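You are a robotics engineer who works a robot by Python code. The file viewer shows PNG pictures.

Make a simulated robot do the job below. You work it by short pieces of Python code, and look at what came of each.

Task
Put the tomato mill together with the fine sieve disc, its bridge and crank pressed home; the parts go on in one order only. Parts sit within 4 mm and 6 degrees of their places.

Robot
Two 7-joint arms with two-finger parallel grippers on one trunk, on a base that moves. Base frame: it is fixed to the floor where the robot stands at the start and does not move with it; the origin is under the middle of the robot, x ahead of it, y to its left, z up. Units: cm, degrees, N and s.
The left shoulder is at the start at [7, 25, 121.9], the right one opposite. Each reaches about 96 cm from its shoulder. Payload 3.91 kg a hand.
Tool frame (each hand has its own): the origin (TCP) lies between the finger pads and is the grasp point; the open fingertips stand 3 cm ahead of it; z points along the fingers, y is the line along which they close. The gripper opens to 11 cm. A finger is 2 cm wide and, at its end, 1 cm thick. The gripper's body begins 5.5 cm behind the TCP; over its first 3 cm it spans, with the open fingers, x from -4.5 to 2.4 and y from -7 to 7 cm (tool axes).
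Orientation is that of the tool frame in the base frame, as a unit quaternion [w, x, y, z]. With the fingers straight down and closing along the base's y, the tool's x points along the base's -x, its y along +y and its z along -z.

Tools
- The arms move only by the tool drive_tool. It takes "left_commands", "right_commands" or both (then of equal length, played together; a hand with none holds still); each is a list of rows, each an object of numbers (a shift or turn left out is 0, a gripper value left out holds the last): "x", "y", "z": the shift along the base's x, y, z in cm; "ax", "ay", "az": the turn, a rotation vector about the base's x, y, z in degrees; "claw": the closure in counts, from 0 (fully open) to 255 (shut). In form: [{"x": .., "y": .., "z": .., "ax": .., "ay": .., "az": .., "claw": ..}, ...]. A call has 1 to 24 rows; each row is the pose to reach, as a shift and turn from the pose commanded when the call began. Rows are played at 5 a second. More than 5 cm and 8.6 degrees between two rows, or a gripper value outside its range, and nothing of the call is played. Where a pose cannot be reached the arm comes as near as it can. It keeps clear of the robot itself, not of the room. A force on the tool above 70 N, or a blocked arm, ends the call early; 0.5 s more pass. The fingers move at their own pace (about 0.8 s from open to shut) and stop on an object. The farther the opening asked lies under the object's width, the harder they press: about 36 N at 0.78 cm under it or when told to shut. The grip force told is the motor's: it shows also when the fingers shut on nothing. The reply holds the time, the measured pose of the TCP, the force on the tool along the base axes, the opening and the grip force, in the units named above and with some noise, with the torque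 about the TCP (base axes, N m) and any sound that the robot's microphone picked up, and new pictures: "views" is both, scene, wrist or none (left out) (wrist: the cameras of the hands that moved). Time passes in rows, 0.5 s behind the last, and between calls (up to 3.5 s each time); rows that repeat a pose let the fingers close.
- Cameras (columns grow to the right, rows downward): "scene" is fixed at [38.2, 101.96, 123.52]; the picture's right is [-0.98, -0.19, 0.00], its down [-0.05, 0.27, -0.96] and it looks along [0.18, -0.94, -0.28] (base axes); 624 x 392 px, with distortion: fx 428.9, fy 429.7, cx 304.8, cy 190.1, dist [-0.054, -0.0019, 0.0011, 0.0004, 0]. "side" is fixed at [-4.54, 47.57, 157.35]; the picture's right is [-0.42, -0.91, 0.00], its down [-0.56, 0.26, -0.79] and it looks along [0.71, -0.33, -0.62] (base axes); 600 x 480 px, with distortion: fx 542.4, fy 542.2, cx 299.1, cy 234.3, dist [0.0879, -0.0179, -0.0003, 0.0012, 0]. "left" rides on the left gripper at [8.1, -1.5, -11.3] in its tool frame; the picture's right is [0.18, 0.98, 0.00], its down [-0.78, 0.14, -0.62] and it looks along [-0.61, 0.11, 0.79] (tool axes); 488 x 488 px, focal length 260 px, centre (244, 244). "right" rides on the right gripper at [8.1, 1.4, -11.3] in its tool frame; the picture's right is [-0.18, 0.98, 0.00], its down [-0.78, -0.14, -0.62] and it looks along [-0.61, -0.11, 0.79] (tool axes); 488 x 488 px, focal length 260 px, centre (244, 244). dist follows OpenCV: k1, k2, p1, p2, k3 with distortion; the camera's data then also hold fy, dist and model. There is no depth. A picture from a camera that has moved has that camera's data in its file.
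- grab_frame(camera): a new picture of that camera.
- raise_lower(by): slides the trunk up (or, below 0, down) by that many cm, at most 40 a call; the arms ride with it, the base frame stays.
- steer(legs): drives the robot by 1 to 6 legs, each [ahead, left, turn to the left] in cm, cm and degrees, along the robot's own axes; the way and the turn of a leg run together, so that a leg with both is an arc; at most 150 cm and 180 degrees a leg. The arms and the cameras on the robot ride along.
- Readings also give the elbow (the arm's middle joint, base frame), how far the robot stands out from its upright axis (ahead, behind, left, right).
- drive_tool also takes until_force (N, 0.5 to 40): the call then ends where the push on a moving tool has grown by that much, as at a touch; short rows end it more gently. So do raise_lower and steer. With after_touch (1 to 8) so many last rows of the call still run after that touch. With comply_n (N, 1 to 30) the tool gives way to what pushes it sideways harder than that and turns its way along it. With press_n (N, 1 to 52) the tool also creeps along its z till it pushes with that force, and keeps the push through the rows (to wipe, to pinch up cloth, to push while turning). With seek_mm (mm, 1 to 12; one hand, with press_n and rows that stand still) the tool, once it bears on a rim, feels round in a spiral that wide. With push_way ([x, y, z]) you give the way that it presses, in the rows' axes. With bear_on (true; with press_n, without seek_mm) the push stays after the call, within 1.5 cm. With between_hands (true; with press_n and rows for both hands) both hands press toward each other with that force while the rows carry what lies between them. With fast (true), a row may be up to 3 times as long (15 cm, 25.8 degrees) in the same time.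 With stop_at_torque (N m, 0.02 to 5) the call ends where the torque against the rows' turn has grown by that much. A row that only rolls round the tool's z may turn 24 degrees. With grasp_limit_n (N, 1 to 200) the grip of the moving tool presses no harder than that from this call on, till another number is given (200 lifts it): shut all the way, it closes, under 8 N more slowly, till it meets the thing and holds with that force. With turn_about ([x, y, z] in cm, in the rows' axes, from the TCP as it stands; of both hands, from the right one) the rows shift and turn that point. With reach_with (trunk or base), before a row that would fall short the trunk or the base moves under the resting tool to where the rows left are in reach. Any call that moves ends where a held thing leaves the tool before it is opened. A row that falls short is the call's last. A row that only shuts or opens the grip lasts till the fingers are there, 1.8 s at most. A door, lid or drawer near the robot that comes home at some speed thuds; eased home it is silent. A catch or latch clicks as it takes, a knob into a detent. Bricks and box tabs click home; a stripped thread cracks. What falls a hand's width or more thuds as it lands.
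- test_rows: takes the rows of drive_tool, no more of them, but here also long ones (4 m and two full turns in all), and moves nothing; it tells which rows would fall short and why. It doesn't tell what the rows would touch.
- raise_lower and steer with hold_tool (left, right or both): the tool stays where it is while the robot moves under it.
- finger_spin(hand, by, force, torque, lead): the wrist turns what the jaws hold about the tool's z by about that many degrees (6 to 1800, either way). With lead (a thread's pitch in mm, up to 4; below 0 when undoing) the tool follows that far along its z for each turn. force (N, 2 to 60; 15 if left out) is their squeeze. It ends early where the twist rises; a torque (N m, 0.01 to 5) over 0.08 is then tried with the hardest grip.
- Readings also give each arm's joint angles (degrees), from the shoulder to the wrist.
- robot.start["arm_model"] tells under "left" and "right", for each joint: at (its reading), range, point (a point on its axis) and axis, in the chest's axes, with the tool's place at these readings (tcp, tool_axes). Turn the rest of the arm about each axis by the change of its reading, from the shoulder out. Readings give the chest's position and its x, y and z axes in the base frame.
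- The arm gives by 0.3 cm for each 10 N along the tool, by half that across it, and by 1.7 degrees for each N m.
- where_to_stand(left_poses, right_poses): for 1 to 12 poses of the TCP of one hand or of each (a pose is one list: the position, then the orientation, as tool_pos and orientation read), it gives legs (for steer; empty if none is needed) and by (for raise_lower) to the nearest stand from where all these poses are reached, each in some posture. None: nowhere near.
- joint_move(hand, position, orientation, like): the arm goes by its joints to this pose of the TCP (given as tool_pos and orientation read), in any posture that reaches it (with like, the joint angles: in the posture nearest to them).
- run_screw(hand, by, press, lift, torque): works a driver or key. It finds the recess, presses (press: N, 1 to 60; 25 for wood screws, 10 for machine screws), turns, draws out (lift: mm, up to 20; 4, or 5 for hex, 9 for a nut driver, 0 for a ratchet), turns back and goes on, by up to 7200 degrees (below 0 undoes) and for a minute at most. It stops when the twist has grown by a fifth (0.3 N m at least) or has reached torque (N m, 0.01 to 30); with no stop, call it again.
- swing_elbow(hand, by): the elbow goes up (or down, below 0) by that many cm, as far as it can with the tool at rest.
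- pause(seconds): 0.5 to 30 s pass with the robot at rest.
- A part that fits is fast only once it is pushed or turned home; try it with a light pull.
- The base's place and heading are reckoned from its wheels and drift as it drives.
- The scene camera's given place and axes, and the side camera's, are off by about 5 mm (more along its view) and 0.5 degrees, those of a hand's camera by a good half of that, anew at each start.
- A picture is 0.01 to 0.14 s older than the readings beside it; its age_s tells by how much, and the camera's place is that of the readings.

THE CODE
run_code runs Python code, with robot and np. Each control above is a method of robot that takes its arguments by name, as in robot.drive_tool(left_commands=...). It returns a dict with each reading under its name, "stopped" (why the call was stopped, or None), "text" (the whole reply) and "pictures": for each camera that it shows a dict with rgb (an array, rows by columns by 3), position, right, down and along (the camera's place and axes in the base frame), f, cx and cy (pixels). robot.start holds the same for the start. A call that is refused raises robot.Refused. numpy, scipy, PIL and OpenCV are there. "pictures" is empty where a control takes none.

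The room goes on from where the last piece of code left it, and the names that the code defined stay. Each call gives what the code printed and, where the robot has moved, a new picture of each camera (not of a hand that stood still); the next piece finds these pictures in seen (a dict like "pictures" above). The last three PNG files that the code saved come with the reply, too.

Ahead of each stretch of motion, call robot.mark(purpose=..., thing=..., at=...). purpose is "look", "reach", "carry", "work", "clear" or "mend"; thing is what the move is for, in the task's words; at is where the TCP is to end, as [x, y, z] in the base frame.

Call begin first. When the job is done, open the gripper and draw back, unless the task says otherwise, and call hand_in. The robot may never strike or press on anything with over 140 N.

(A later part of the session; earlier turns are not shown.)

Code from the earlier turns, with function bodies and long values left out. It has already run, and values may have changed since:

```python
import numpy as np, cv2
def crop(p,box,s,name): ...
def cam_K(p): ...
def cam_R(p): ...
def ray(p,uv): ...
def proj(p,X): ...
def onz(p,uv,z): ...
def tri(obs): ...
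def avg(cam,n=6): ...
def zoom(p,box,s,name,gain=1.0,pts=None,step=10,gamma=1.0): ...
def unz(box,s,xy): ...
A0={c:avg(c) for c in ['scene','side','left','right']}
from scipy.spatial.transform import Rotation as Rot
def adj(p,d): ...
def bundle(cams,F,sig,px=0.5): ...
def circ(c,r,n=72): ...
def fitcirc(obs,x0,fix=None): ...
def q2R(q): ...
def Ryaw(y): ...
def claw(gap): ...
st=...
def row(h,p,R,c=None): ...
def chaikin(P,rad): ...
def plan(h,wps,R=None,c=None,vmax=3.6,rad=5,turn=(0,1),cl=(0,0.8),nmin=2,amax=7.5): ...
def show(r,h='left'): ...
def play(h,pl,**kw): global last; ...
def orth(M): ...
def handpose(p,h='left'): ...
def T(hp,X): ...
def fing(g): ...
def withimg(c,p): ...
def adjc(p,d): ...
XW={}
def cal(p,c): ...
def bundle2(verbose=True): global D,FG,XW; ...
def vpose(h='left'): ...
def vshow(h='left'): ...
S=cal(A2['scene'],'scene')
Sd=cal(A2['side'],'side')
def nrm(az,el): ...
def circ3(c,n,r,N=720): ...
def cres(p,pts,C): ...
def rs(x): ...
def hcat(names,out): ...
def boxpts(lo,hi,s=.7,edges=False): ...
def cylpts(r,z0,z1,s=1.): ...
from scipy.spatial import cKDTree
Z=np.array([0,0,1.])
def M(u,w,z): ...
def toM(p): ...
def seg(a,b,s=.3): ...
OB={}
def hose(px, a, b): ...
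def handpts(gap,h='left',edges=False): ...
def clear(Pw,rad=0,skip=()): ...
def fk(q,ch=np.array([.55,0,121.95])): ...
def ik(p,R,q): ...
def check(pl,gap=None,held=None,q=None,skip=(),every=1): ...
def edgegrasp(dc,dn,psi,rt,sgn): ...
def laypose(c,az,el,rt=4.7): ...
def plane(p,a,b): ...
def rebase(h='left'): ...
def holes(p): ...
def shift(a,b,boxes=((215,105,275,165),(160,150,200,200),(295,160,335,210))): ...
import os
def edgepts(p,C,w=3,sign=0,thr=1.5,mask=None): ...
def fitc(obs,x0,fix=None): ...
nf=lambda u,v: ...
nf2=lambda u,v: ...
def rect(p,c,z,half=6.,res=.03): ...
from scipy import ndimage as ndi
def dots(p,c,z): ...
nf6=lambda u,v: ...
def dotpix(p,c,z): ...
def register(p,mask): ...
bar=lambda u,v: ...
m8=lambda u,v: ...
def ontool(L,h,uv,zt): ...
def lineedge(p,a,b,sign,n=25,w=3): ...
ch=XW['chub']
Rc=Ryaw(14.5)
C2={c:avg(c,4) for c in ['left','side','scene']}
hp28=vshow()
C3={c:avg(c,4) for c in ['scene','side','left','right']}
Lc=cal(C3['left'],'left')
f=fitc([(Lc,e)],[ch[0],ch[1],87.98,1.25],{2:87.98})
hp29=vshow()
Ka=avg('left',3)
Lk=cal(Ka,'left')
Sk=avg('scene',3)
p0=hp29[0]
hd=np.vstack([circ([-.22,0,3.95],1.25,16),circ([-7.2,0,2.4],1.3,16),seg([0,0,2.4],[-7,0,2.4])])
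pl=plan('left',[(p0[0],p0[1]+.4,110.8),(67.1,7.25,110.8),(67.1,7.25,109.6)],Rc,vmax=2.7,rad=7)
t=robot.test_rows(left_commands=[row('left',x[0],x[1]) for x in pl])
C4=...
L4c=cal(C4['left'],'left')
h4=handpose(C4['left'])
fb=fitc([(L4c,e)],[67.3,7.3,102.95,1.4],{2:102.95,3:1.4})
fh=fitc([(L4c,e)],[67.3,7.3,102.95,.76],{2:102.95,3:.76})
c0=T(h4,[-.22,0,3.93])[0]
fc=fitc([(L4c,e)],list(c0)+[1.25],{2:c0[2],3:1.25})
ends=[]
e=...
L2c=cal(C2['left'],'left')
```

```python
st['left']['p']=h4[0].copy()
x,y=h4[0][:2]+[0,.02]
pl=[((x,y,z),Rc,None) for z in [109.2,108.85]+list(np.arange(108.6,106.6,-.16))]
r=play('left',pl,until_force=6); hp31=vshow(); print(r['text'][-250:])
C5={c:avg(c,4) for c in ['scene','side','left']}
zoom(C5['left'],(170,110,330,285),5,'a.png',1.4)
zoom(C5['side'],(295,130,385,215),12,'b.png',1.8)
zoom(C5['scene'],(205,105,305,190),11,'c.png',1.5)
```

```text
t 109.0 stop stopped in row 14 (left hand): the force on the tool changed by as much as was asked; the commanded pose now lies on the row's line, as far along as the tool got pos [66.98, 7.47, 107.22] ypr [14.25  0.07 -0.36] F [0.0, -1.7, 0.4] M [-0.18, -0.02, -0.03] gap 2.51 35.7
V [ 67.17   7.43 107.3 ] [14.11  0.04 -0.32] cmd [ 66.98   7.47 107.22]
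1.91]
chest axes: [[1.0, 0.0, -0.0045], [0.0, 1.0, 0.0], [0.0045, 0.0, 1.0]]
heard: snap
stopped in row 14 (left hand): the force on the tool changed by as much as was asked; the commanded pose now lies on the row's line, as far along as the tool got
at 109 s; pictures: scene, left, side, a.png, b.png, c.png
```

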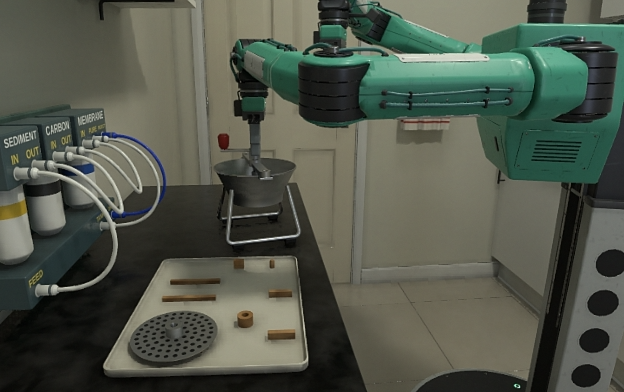

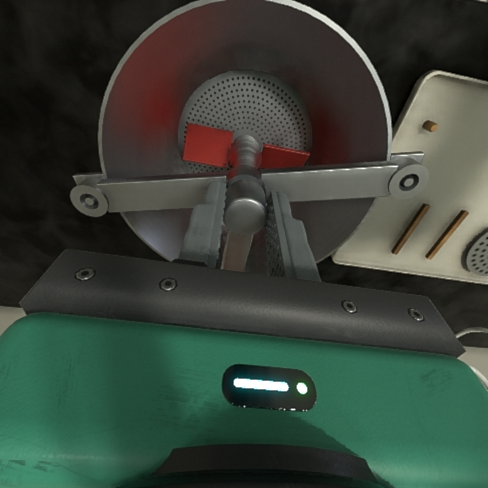

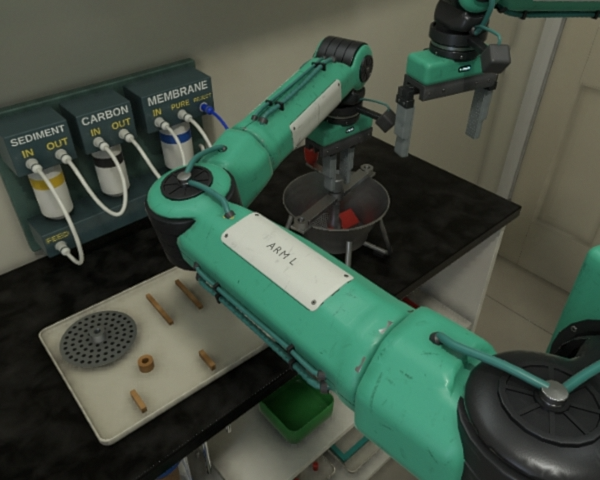

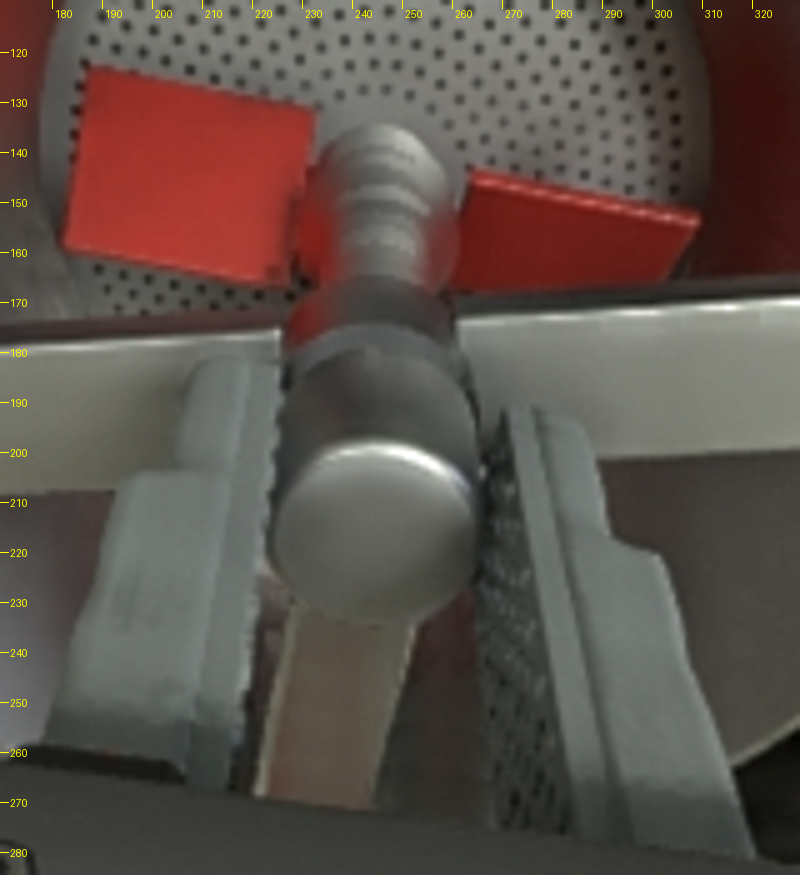

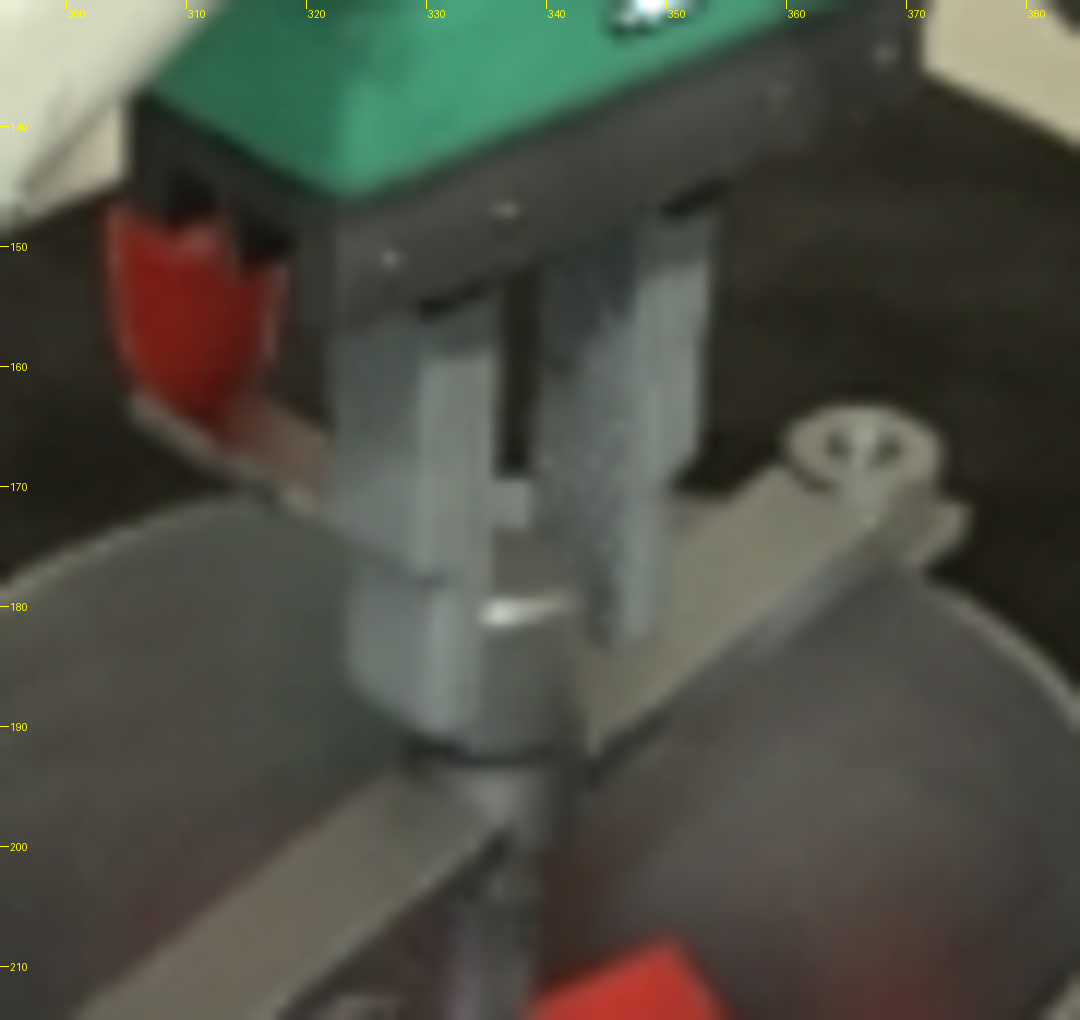

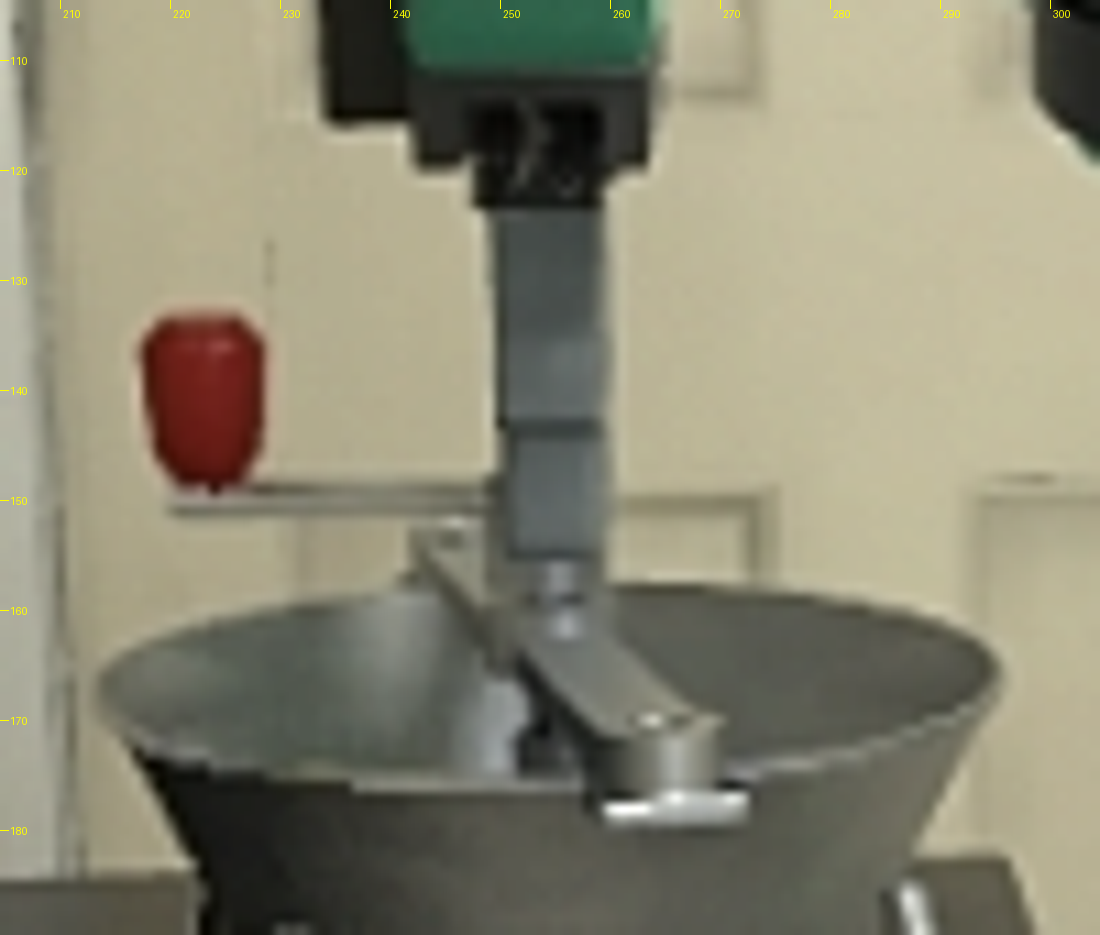

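```python
robot.mark(purpose='work',thing='crank',at=[67.1,7.4,107.2])
p0=st['left']['p'].copy();R_=st['left']['R']
r=play('left',[(p0-dz*Z,R_,None) for dz in (.25,.5,.72,.72,.72,.72)]); print(r.get('left_mean force'), r['text'][-60:]); vshow()
Pp=avg('scene',3)
r=play('left',[(p0+dz*Z,R_,None) for dz in (-.35,0,.18,.27,.27,.27,.27)]); print(r.get('left_mean force'), r['text'][-60:]); hp32=vshow()
Pq=avg('scene',3)
zoom(Pp,(212,120,285,190),10,'a.png',1.5);zoom(Pq,(212,120,285,190),10,'b.png',1.5);hcat(['a.png','b.png'],'c.png')
```

```text
t 110.3 stop None pos [66.94, 7.46, 107.21] ypr [14.14 -0.16 -0.33] F [-1.4, -0.5, 11.6] M [-0.08, -0.01, 0.0] gap 2.51 36.2
[-0.65, -0.38, 12.38] 1, -0.0032], [-0.0001, 1.0, -0.0001], [0.0032, 0.0001, 1.0]]
V [ 67.11   7.5  107.26] [14.12 -0.16 -0.09] cmd [ 66.98   7.47 106.5 ]
t 111.8 stop None pos [67.25, 7.36, 107.47] ypr [14.25  0.37  0.18] F [-2.2, -1.9, -2.9] M [-0.14, 0.1, 0.01] gap 2.51 36.0
[-1.83, -2.29, -3.76] , 0.0, -0.0047], [0.0, 1.0, 0.0001], [0.0047, -0.0001, 1.0]]
V [ 67.14   7.39 107.39] [14.2   0.27  0.13] cmd [ 66.98   7.47 107.49]
at 112 s; pictures: scene, side, a.png, b.png, c.png
```

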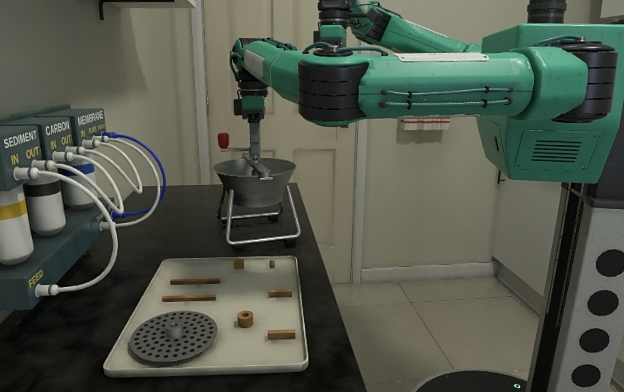

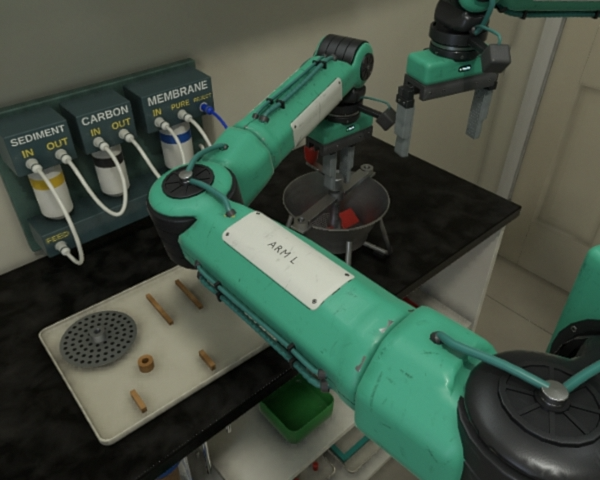

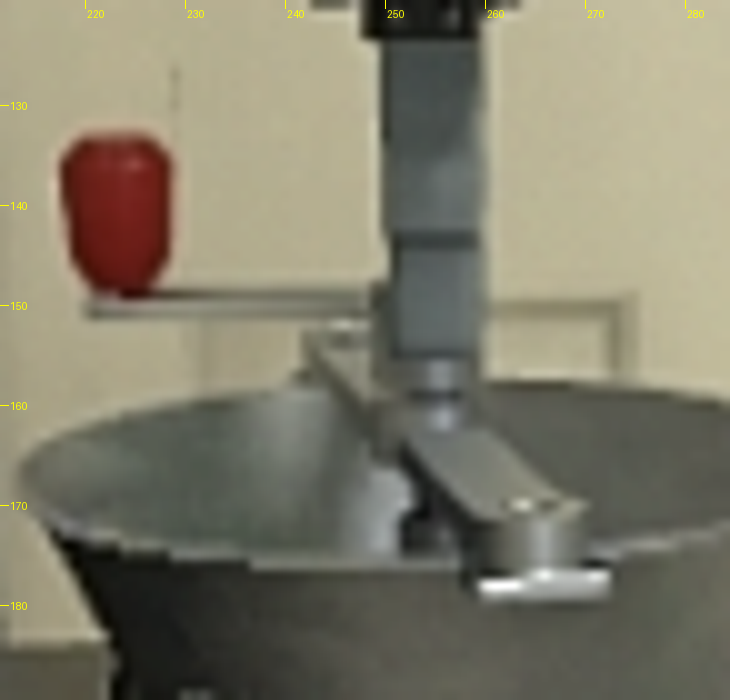

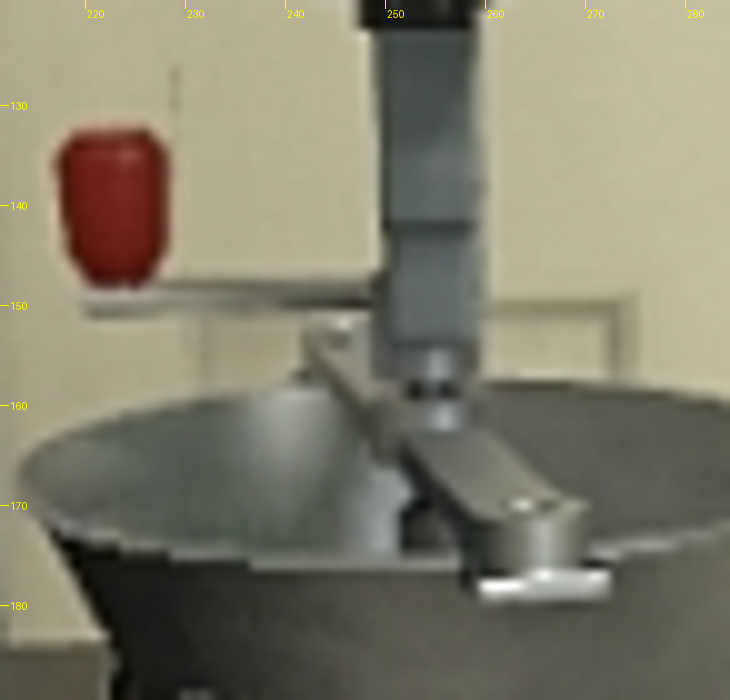

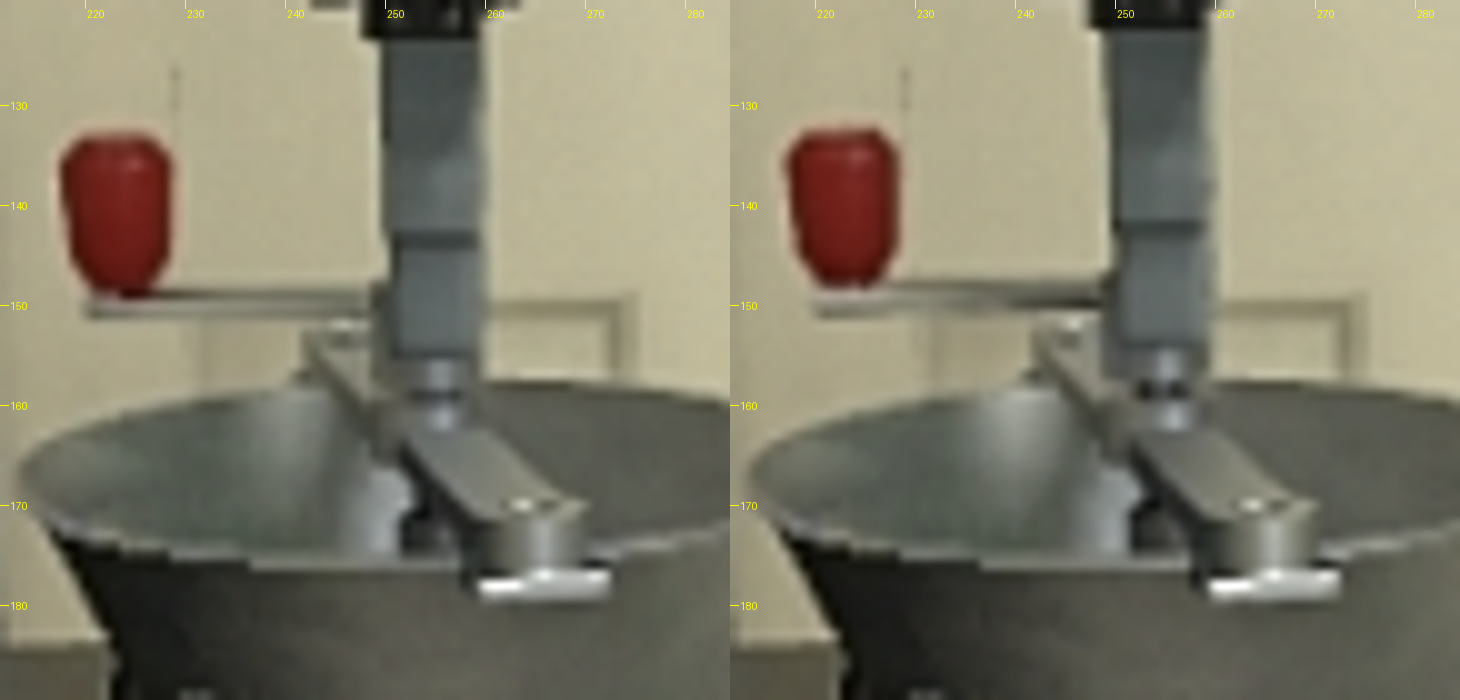

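```python
C6={c:avg(c,6) for c in ['side','left']}
def redc(p,box):
    a=p['rgb'][box[1]:box[3],box[0]:box[2]].astype(float); w=np.clip(((a[...,0]-a[...,1])/(a[...,0]+a[...,1]+1)-.2)/.2,0,1)
    yy,xx=ndi.center_of_mass(w); return round(xx+box[0],2),round(yy+box[1],2),round(w.sum(),1)
for nm,Cx in (('C3',C3),('C4',C4),('C5',C5),('C6',C6)): print(nm,'side blade',redc(Cx['side'],(339,203,362,222)))
for nm,Cx in (('C5',C5),('C6',C6)): print(nm,'hand blades',redc(Cx['left'],(178,115,226,155)),redc(Cx['left'],(266,138,315,160)))
zoom(C5['side'],(322,170,366,234),14,'a.png',1.8,step=5);zoom(C6['side'],(322,170,366,234),14,'b.png',1.8,step=5);hcat(['a.png','b.png'],'c.png')
zoom(C5['left'],(170,60,330,245),4,'a.png',1.4);zoom(C6['left'],(170,60,330,245),4,'b.png',1.4);hcat(['a.png','b.png'],'d.png')
os.remove('a.png');os.remove('b.png')
```

```text
C3 side blade (np.float64(349.05), np.float64(215.63), np.float64(216.1))
C4 side blade (np.float64(349.11), np.float64(215.64), np.float64(215.2))
C5 side blade (np.float64(348.15), np.float64(215.84), np.float64(206.8))
C6 side blade (np.float64(348.14), np.float64(215.59), np.float64(216.7))
C5 hand blades (np.float64(203.86), np.float64(140.47), np.float64(1168.0)) (np.float64(288.11), np.float64(153.11), np.float64(563.0))
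C6 hand blades (np.float64(203.86), np.float64(140.28), np.float64(1195.0)) (np.float64(288.51), np.float64(152.58), np.float64(596.8))
at 112 s; pictures: c.png, d.png
```

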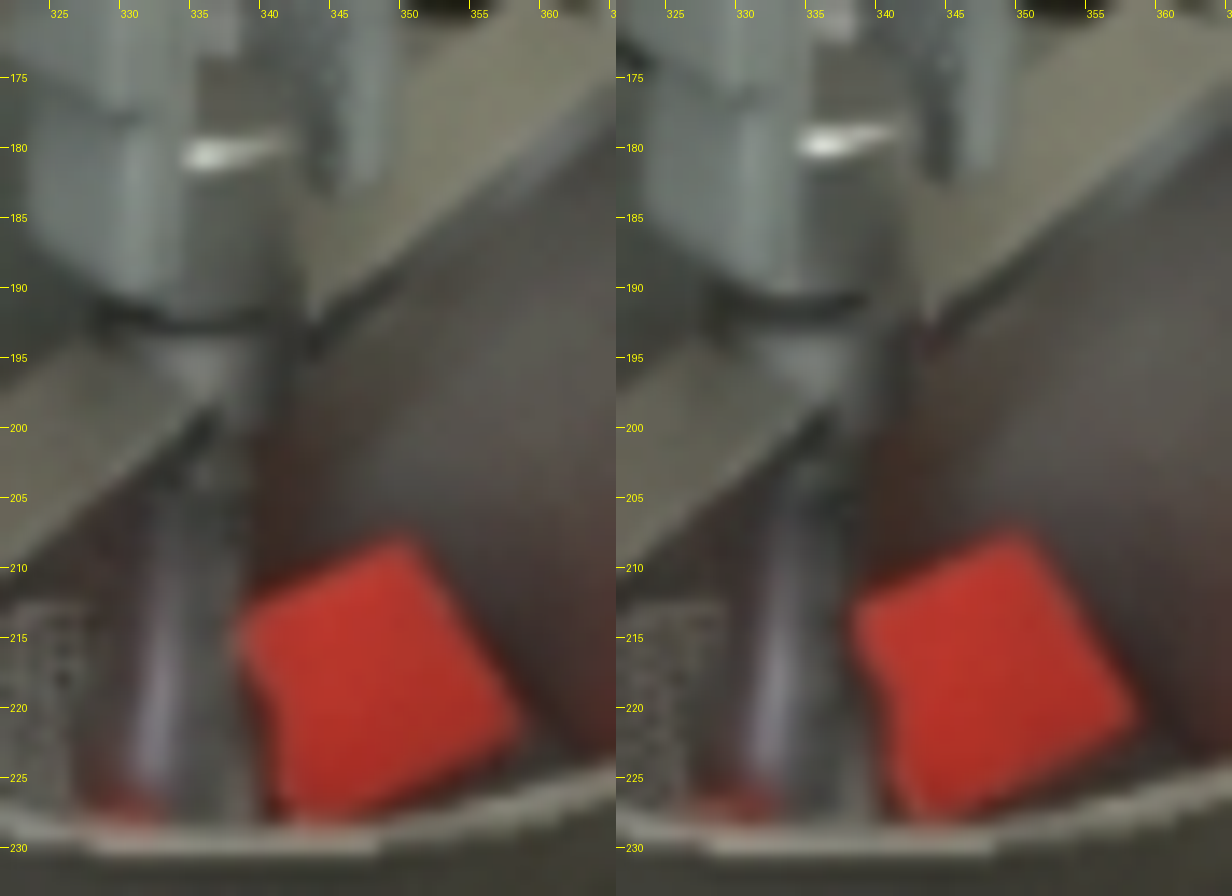

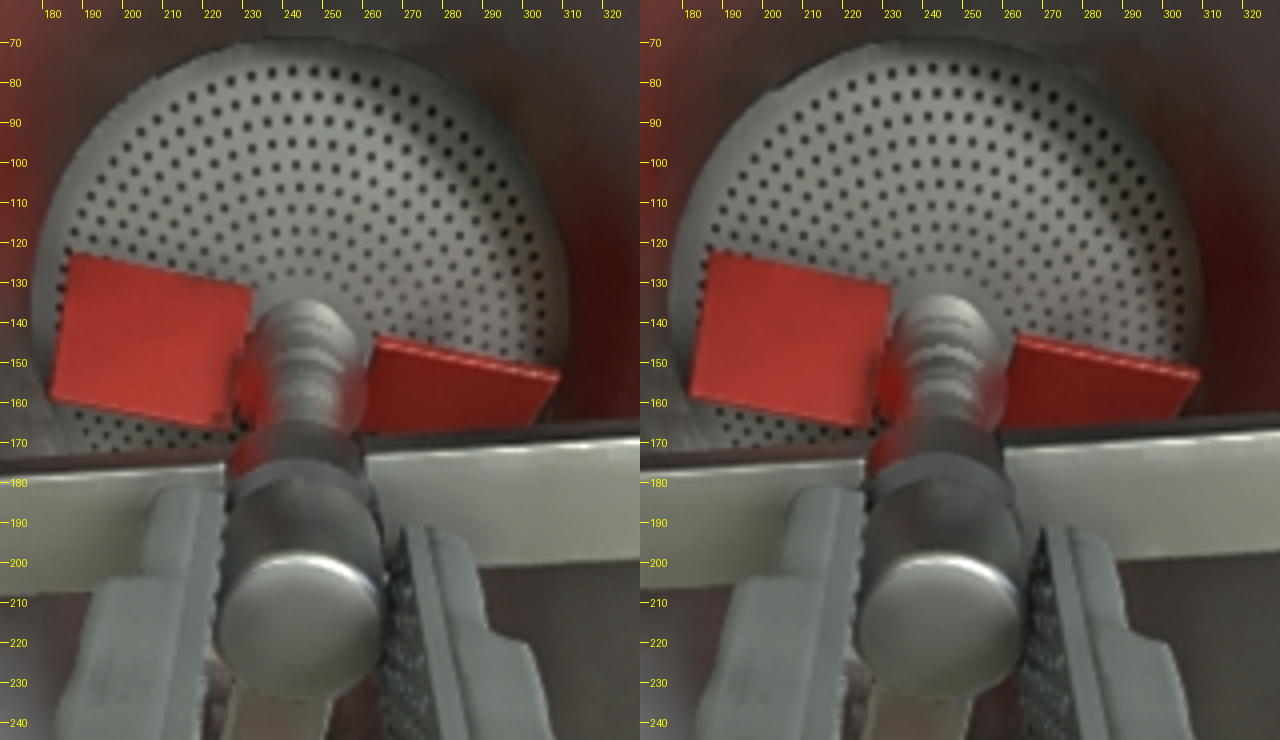

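View /workdir/runs/start0/c.png

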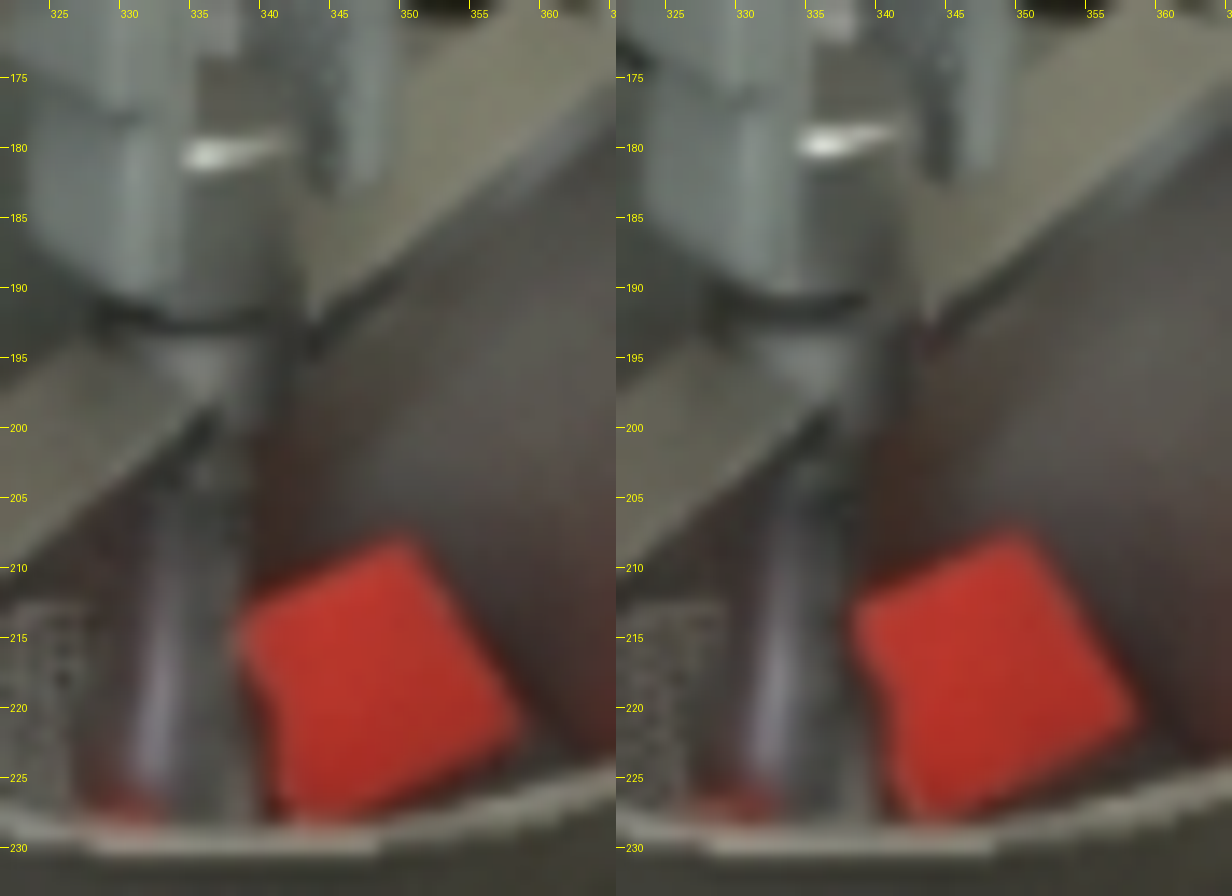

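```python
p0=st['left']['p'].copy();R_=st['left']['R']
robot.mark(purpose='clear',thing='crank',at=[64,28,115])
p1=p0+np.array([-.03,-.03,-.33])
r=play('left',[(p0-.17*Z,R_,255),(p1,R_,255),(p1,R_,255),(p1,R_,claw(5.5))])
rebase(); cur=st['left']['p']
OB['knob']=(seg([74.1,9.1,105.5],[74.1,9.1,108]),1.4);OB['crank']=(seg([67.3,7.35,104.4],[74,9.1,104.4]),1.3);KD={k:(cKDTree(v[0]),v[1]) for k,v in OB.items()}
pl=plan('left',[(cur[0],cur[1],113),(68,17,114),(64,28,115)],Ryaw(-10),0.,vmax=3.2,rad=3.5,turn=(.18,.9),cl=(.15,.9))
check(pl,every=1)
t=robot.test_rows(left_commands=[row('left',x[0],x[1]) for x in pl]);print(t['text'])
if 'every row' in t['text']:
    r=play('left',pl); print(r['text'][-100:])
    E1={c:avg(c,5) for c in ['scene','side','left','right']}
    zoom(E1['right'],(220,160,400,300),6,'a.png',1.4)
    zoom(E1['side'],(270,135,400,265),8,'b.png',1.8)
    zoom(E1['scene'],(205,120,305,250),9,'c.png',1.5)
```

```text
t 112.9 stop None pos [67.05, 7.57, 107.29] ypr [14.36  0.24  0.09] F [0.5, 0.2, 0.4] M [0.02, 0.03, 0.02] gap 5.51 0.1
0 [ 67.1   7.7 107.7] [ 88.  21. -79.  78.  86. -99.  71.] fing:crank 1.13 body:knob 4.37 cam:rhand 5.38 arm:rhand 6.59
1 [ 67.1   7.7 109.1] [  89.   21.  -79.   77.   87. -100.   71.] fing:crank 1.65 body:knob 5.68 cam:rhand 4.98 arm:rhand 6.41
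2 [ 67.1   8.  111.4] [  90.   21.  -78.   77.   88. -102.   70.] fing:crank 3.25 body:knob 7.85 cam:rhand 3.24 arm:rhand 6.56
3 [ 67.3  10.2 113.2] [  92.   23.  -77.   77.   89. -103.   65.] fing:crank 4.49 body:knob 9.44 cam:rhand 2.71 arm:rhand 7.8
4 [ 67.6  13.  113.6] [  92.   25.  -77.   78.   89. -104.   60.] fing:knob 4.19 body:knob 9.88 cam:rhand 4.6 arm:rhand 9.55
5 [ 67.7  15.8 113.9] [  92.   28.  -77.   79.   89. -104.   54.] fing:knob 4.66 body:knob 10.55 cam:rhand 6.05 arm:rhand 11.33
6 [ 67.3  18.6 114.1] [  92.   32.  -76.   80.   89. -105.   48.] fing:knob 6.32 body:knob 11.47 cam:rhand 8.52 arm:rhand 12.88
7 [ 66.4  21.3 114.4] [  92.   35.  -76.   83.   90. -105.   44.] fing:bridge 8.4 body:knob 13.01 cam:rhand 11.15 arm:rhand 14.16
8 [ 65.5  24.  114.6] [  92.   39.  -76.   85.   90. -106.   39.] fing:bridge 8.62 body:rhand 14.68 cam:rhand 14.11 arm:rhand 15.52
9 [ 64.6  26.2 114.8] [  92.   42.  -75.   87.   91. -106.   35.] fing:bridge 9.15 body:rhand 15.83 cam:rhand 16.61 arm:rhand 16.86
10 [ 64.2  27.6 115. ] [  92.   44.  -75.   88.   91. -106.   34.] fing:bridge 9.69 body:rhand 16.64 cam:rhand 17.89 arm:rhand 17.75
11 [ 64.  28. 115.] [  92.   44.  -75.   88.   91. -106.   34.] fing:bridge 9.9 body:rhand 16.91 cam:rhand 18.32 arm:rhand 18.06
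every row is in reach
t 116.5 stop None pos [64.09, 27.74, 115.02] ypr [-9.76 -0.14  0.33] F [-0.4, 0.3, -0.4] M [-0.02, 0.01, 0.03] gap 11.0 0.1
: [0.52, 0.13, 122.14]
chest axes: [[1.0, 0.0, -0.0043], [0.0, 1.0, -0.0009], [0.0043, 0.0009, 1.0]]
at 116 s; pictures: scene, left, side, a.png, b.png, c.png
```

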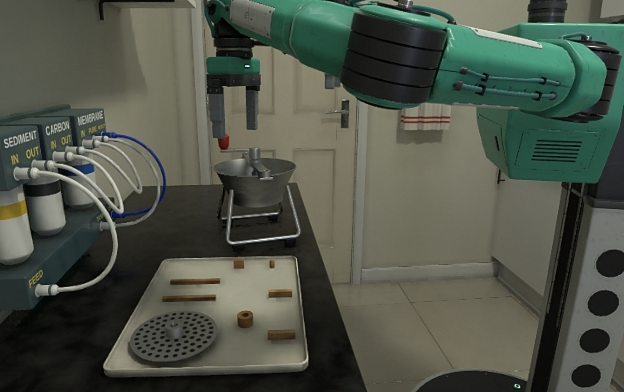

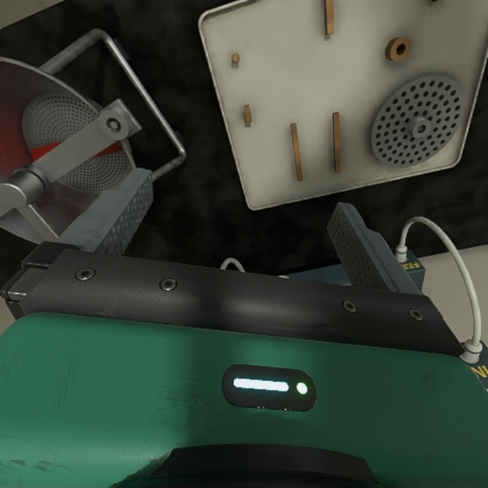

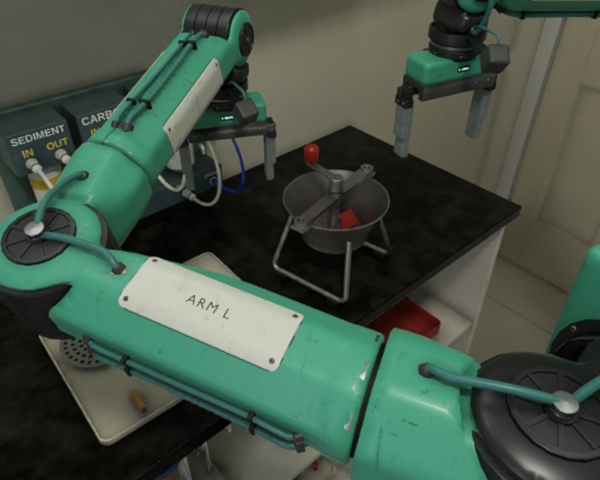

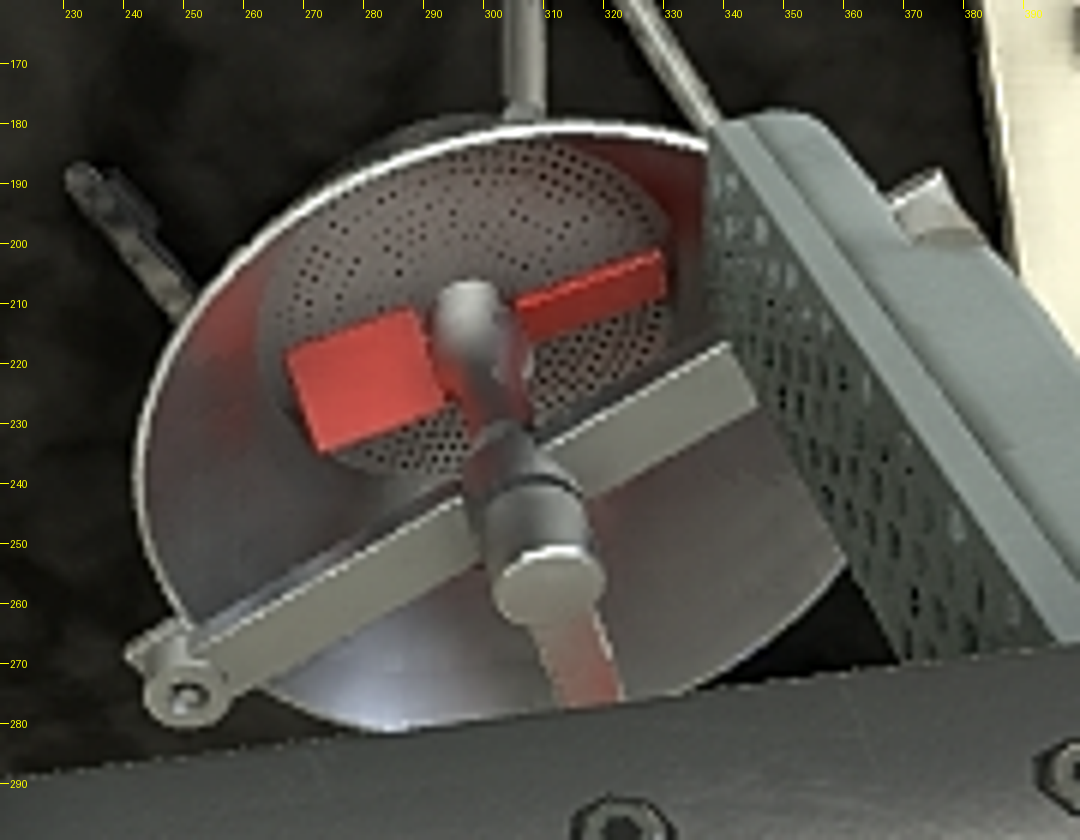

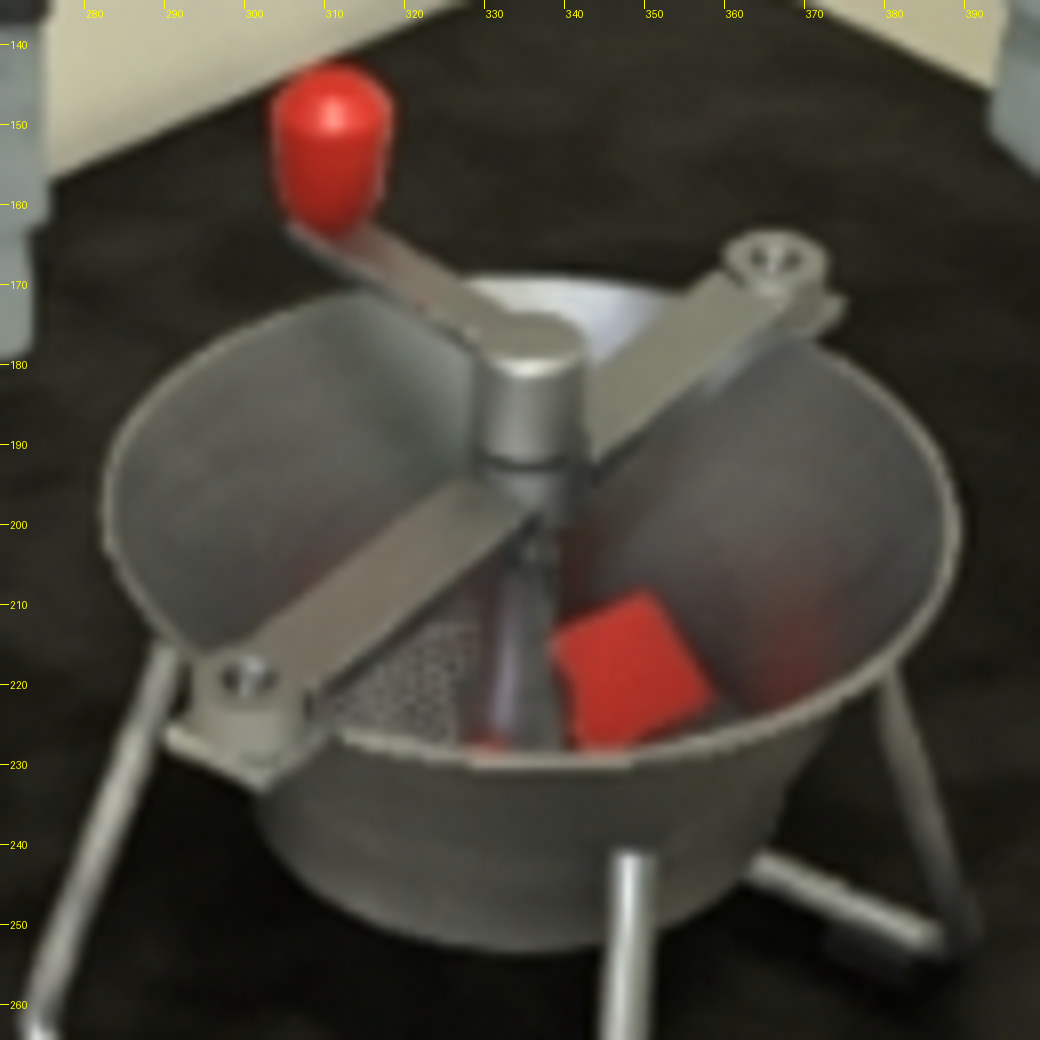

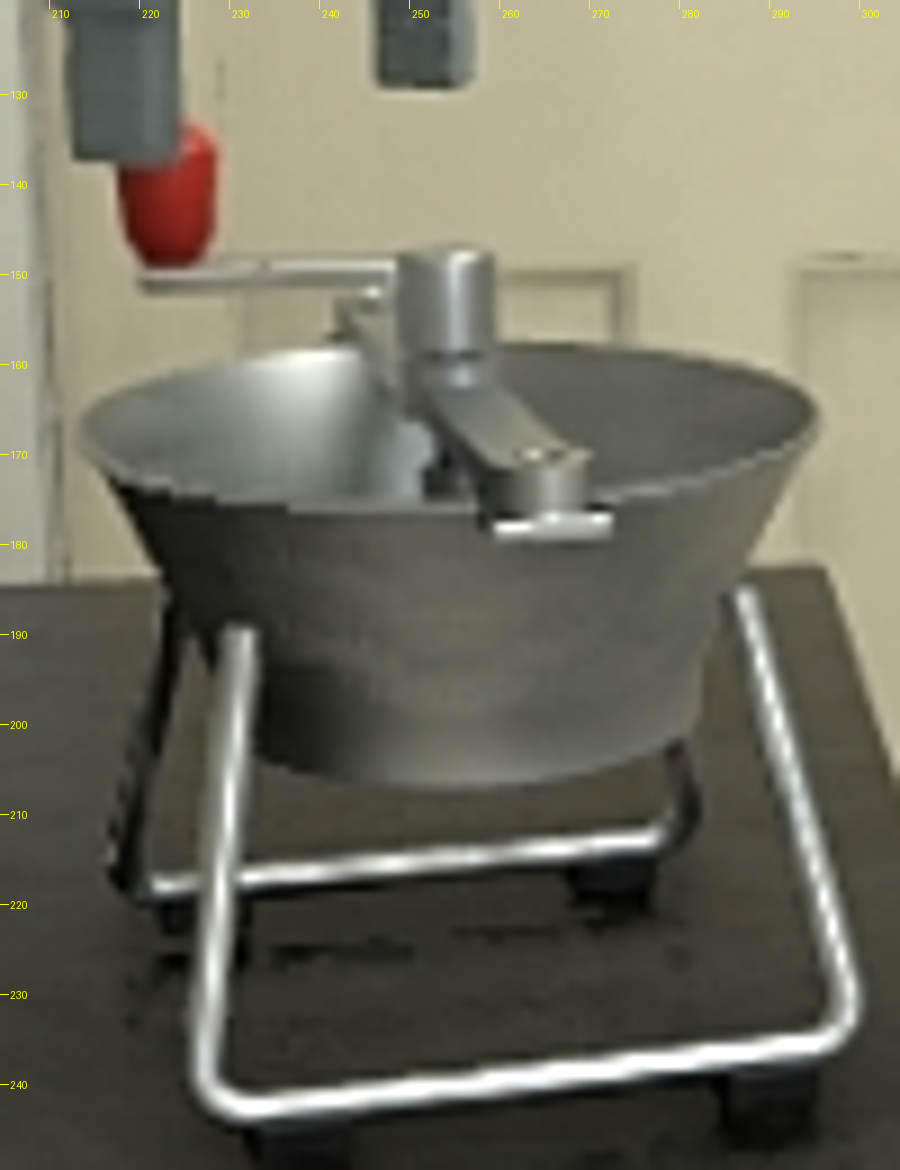

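```python
Rf=cal(E1['right'],'right')
top,e1=tri([(Sd,unz((270,135),8,(530,338))),(S,unz((205,120),9,(446,251))),(Rf,unz((220,160),6,(549,587)))])
n_,e2=tri([(Sd,unz((270,135),8,(250,679))),(S,unz((205,120),9,(537,453)))])
f_,e3=tri([(Sd,unz((270,135),8,(775,258))),(S,unz((205,120),9,(381,298))),(Rf,unz((220,160),6,(186,697)))])
print('crank top',top.round(2),e1); print('bridge ends',n_.round(2),f_.round(2),'pins',XW['pinN'].round(2),XW['pinF'].round(2))
c=(XW['pinN']+XW['pinF'])/2; off=np.linalg.norm((top-c)[:2]); print('crank off axis',round(off,2),'lean',np.degrees(np.arctan2(off,top[2]-94.85)).round(1))
print('mill shift px',shift(A0['side'],E1['side'],((272,235,395,305),)),'coarse disc shift px',shift(A0['scene'],E1['scene'],((130,312,215,360),)))
```

```text
crank top [ 67.45   7.32 105.58] [array([ 0.2, -0.2]), array([-0.2, -0.1]), array([ 0.1, -0.5])]
bridge ends [ 62.33  16.61 102.55] [ 72.48  -2.16 102.45] pins [ 62.31  16.66 102.47] [ 72.37  -2.05 102.44]
crank off axis 0.11 lean 0.6
mill shift px [([-0.029999999329447746, -0.03999999910593033], 0.94)] coarse disc shift px [([-0.029999999329447746, -0.009999999776482582], 0.97)]
at 116 s; pictures: none, as the robot has not moved
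```

Request:
hand_in()

```text
Handed in.
```

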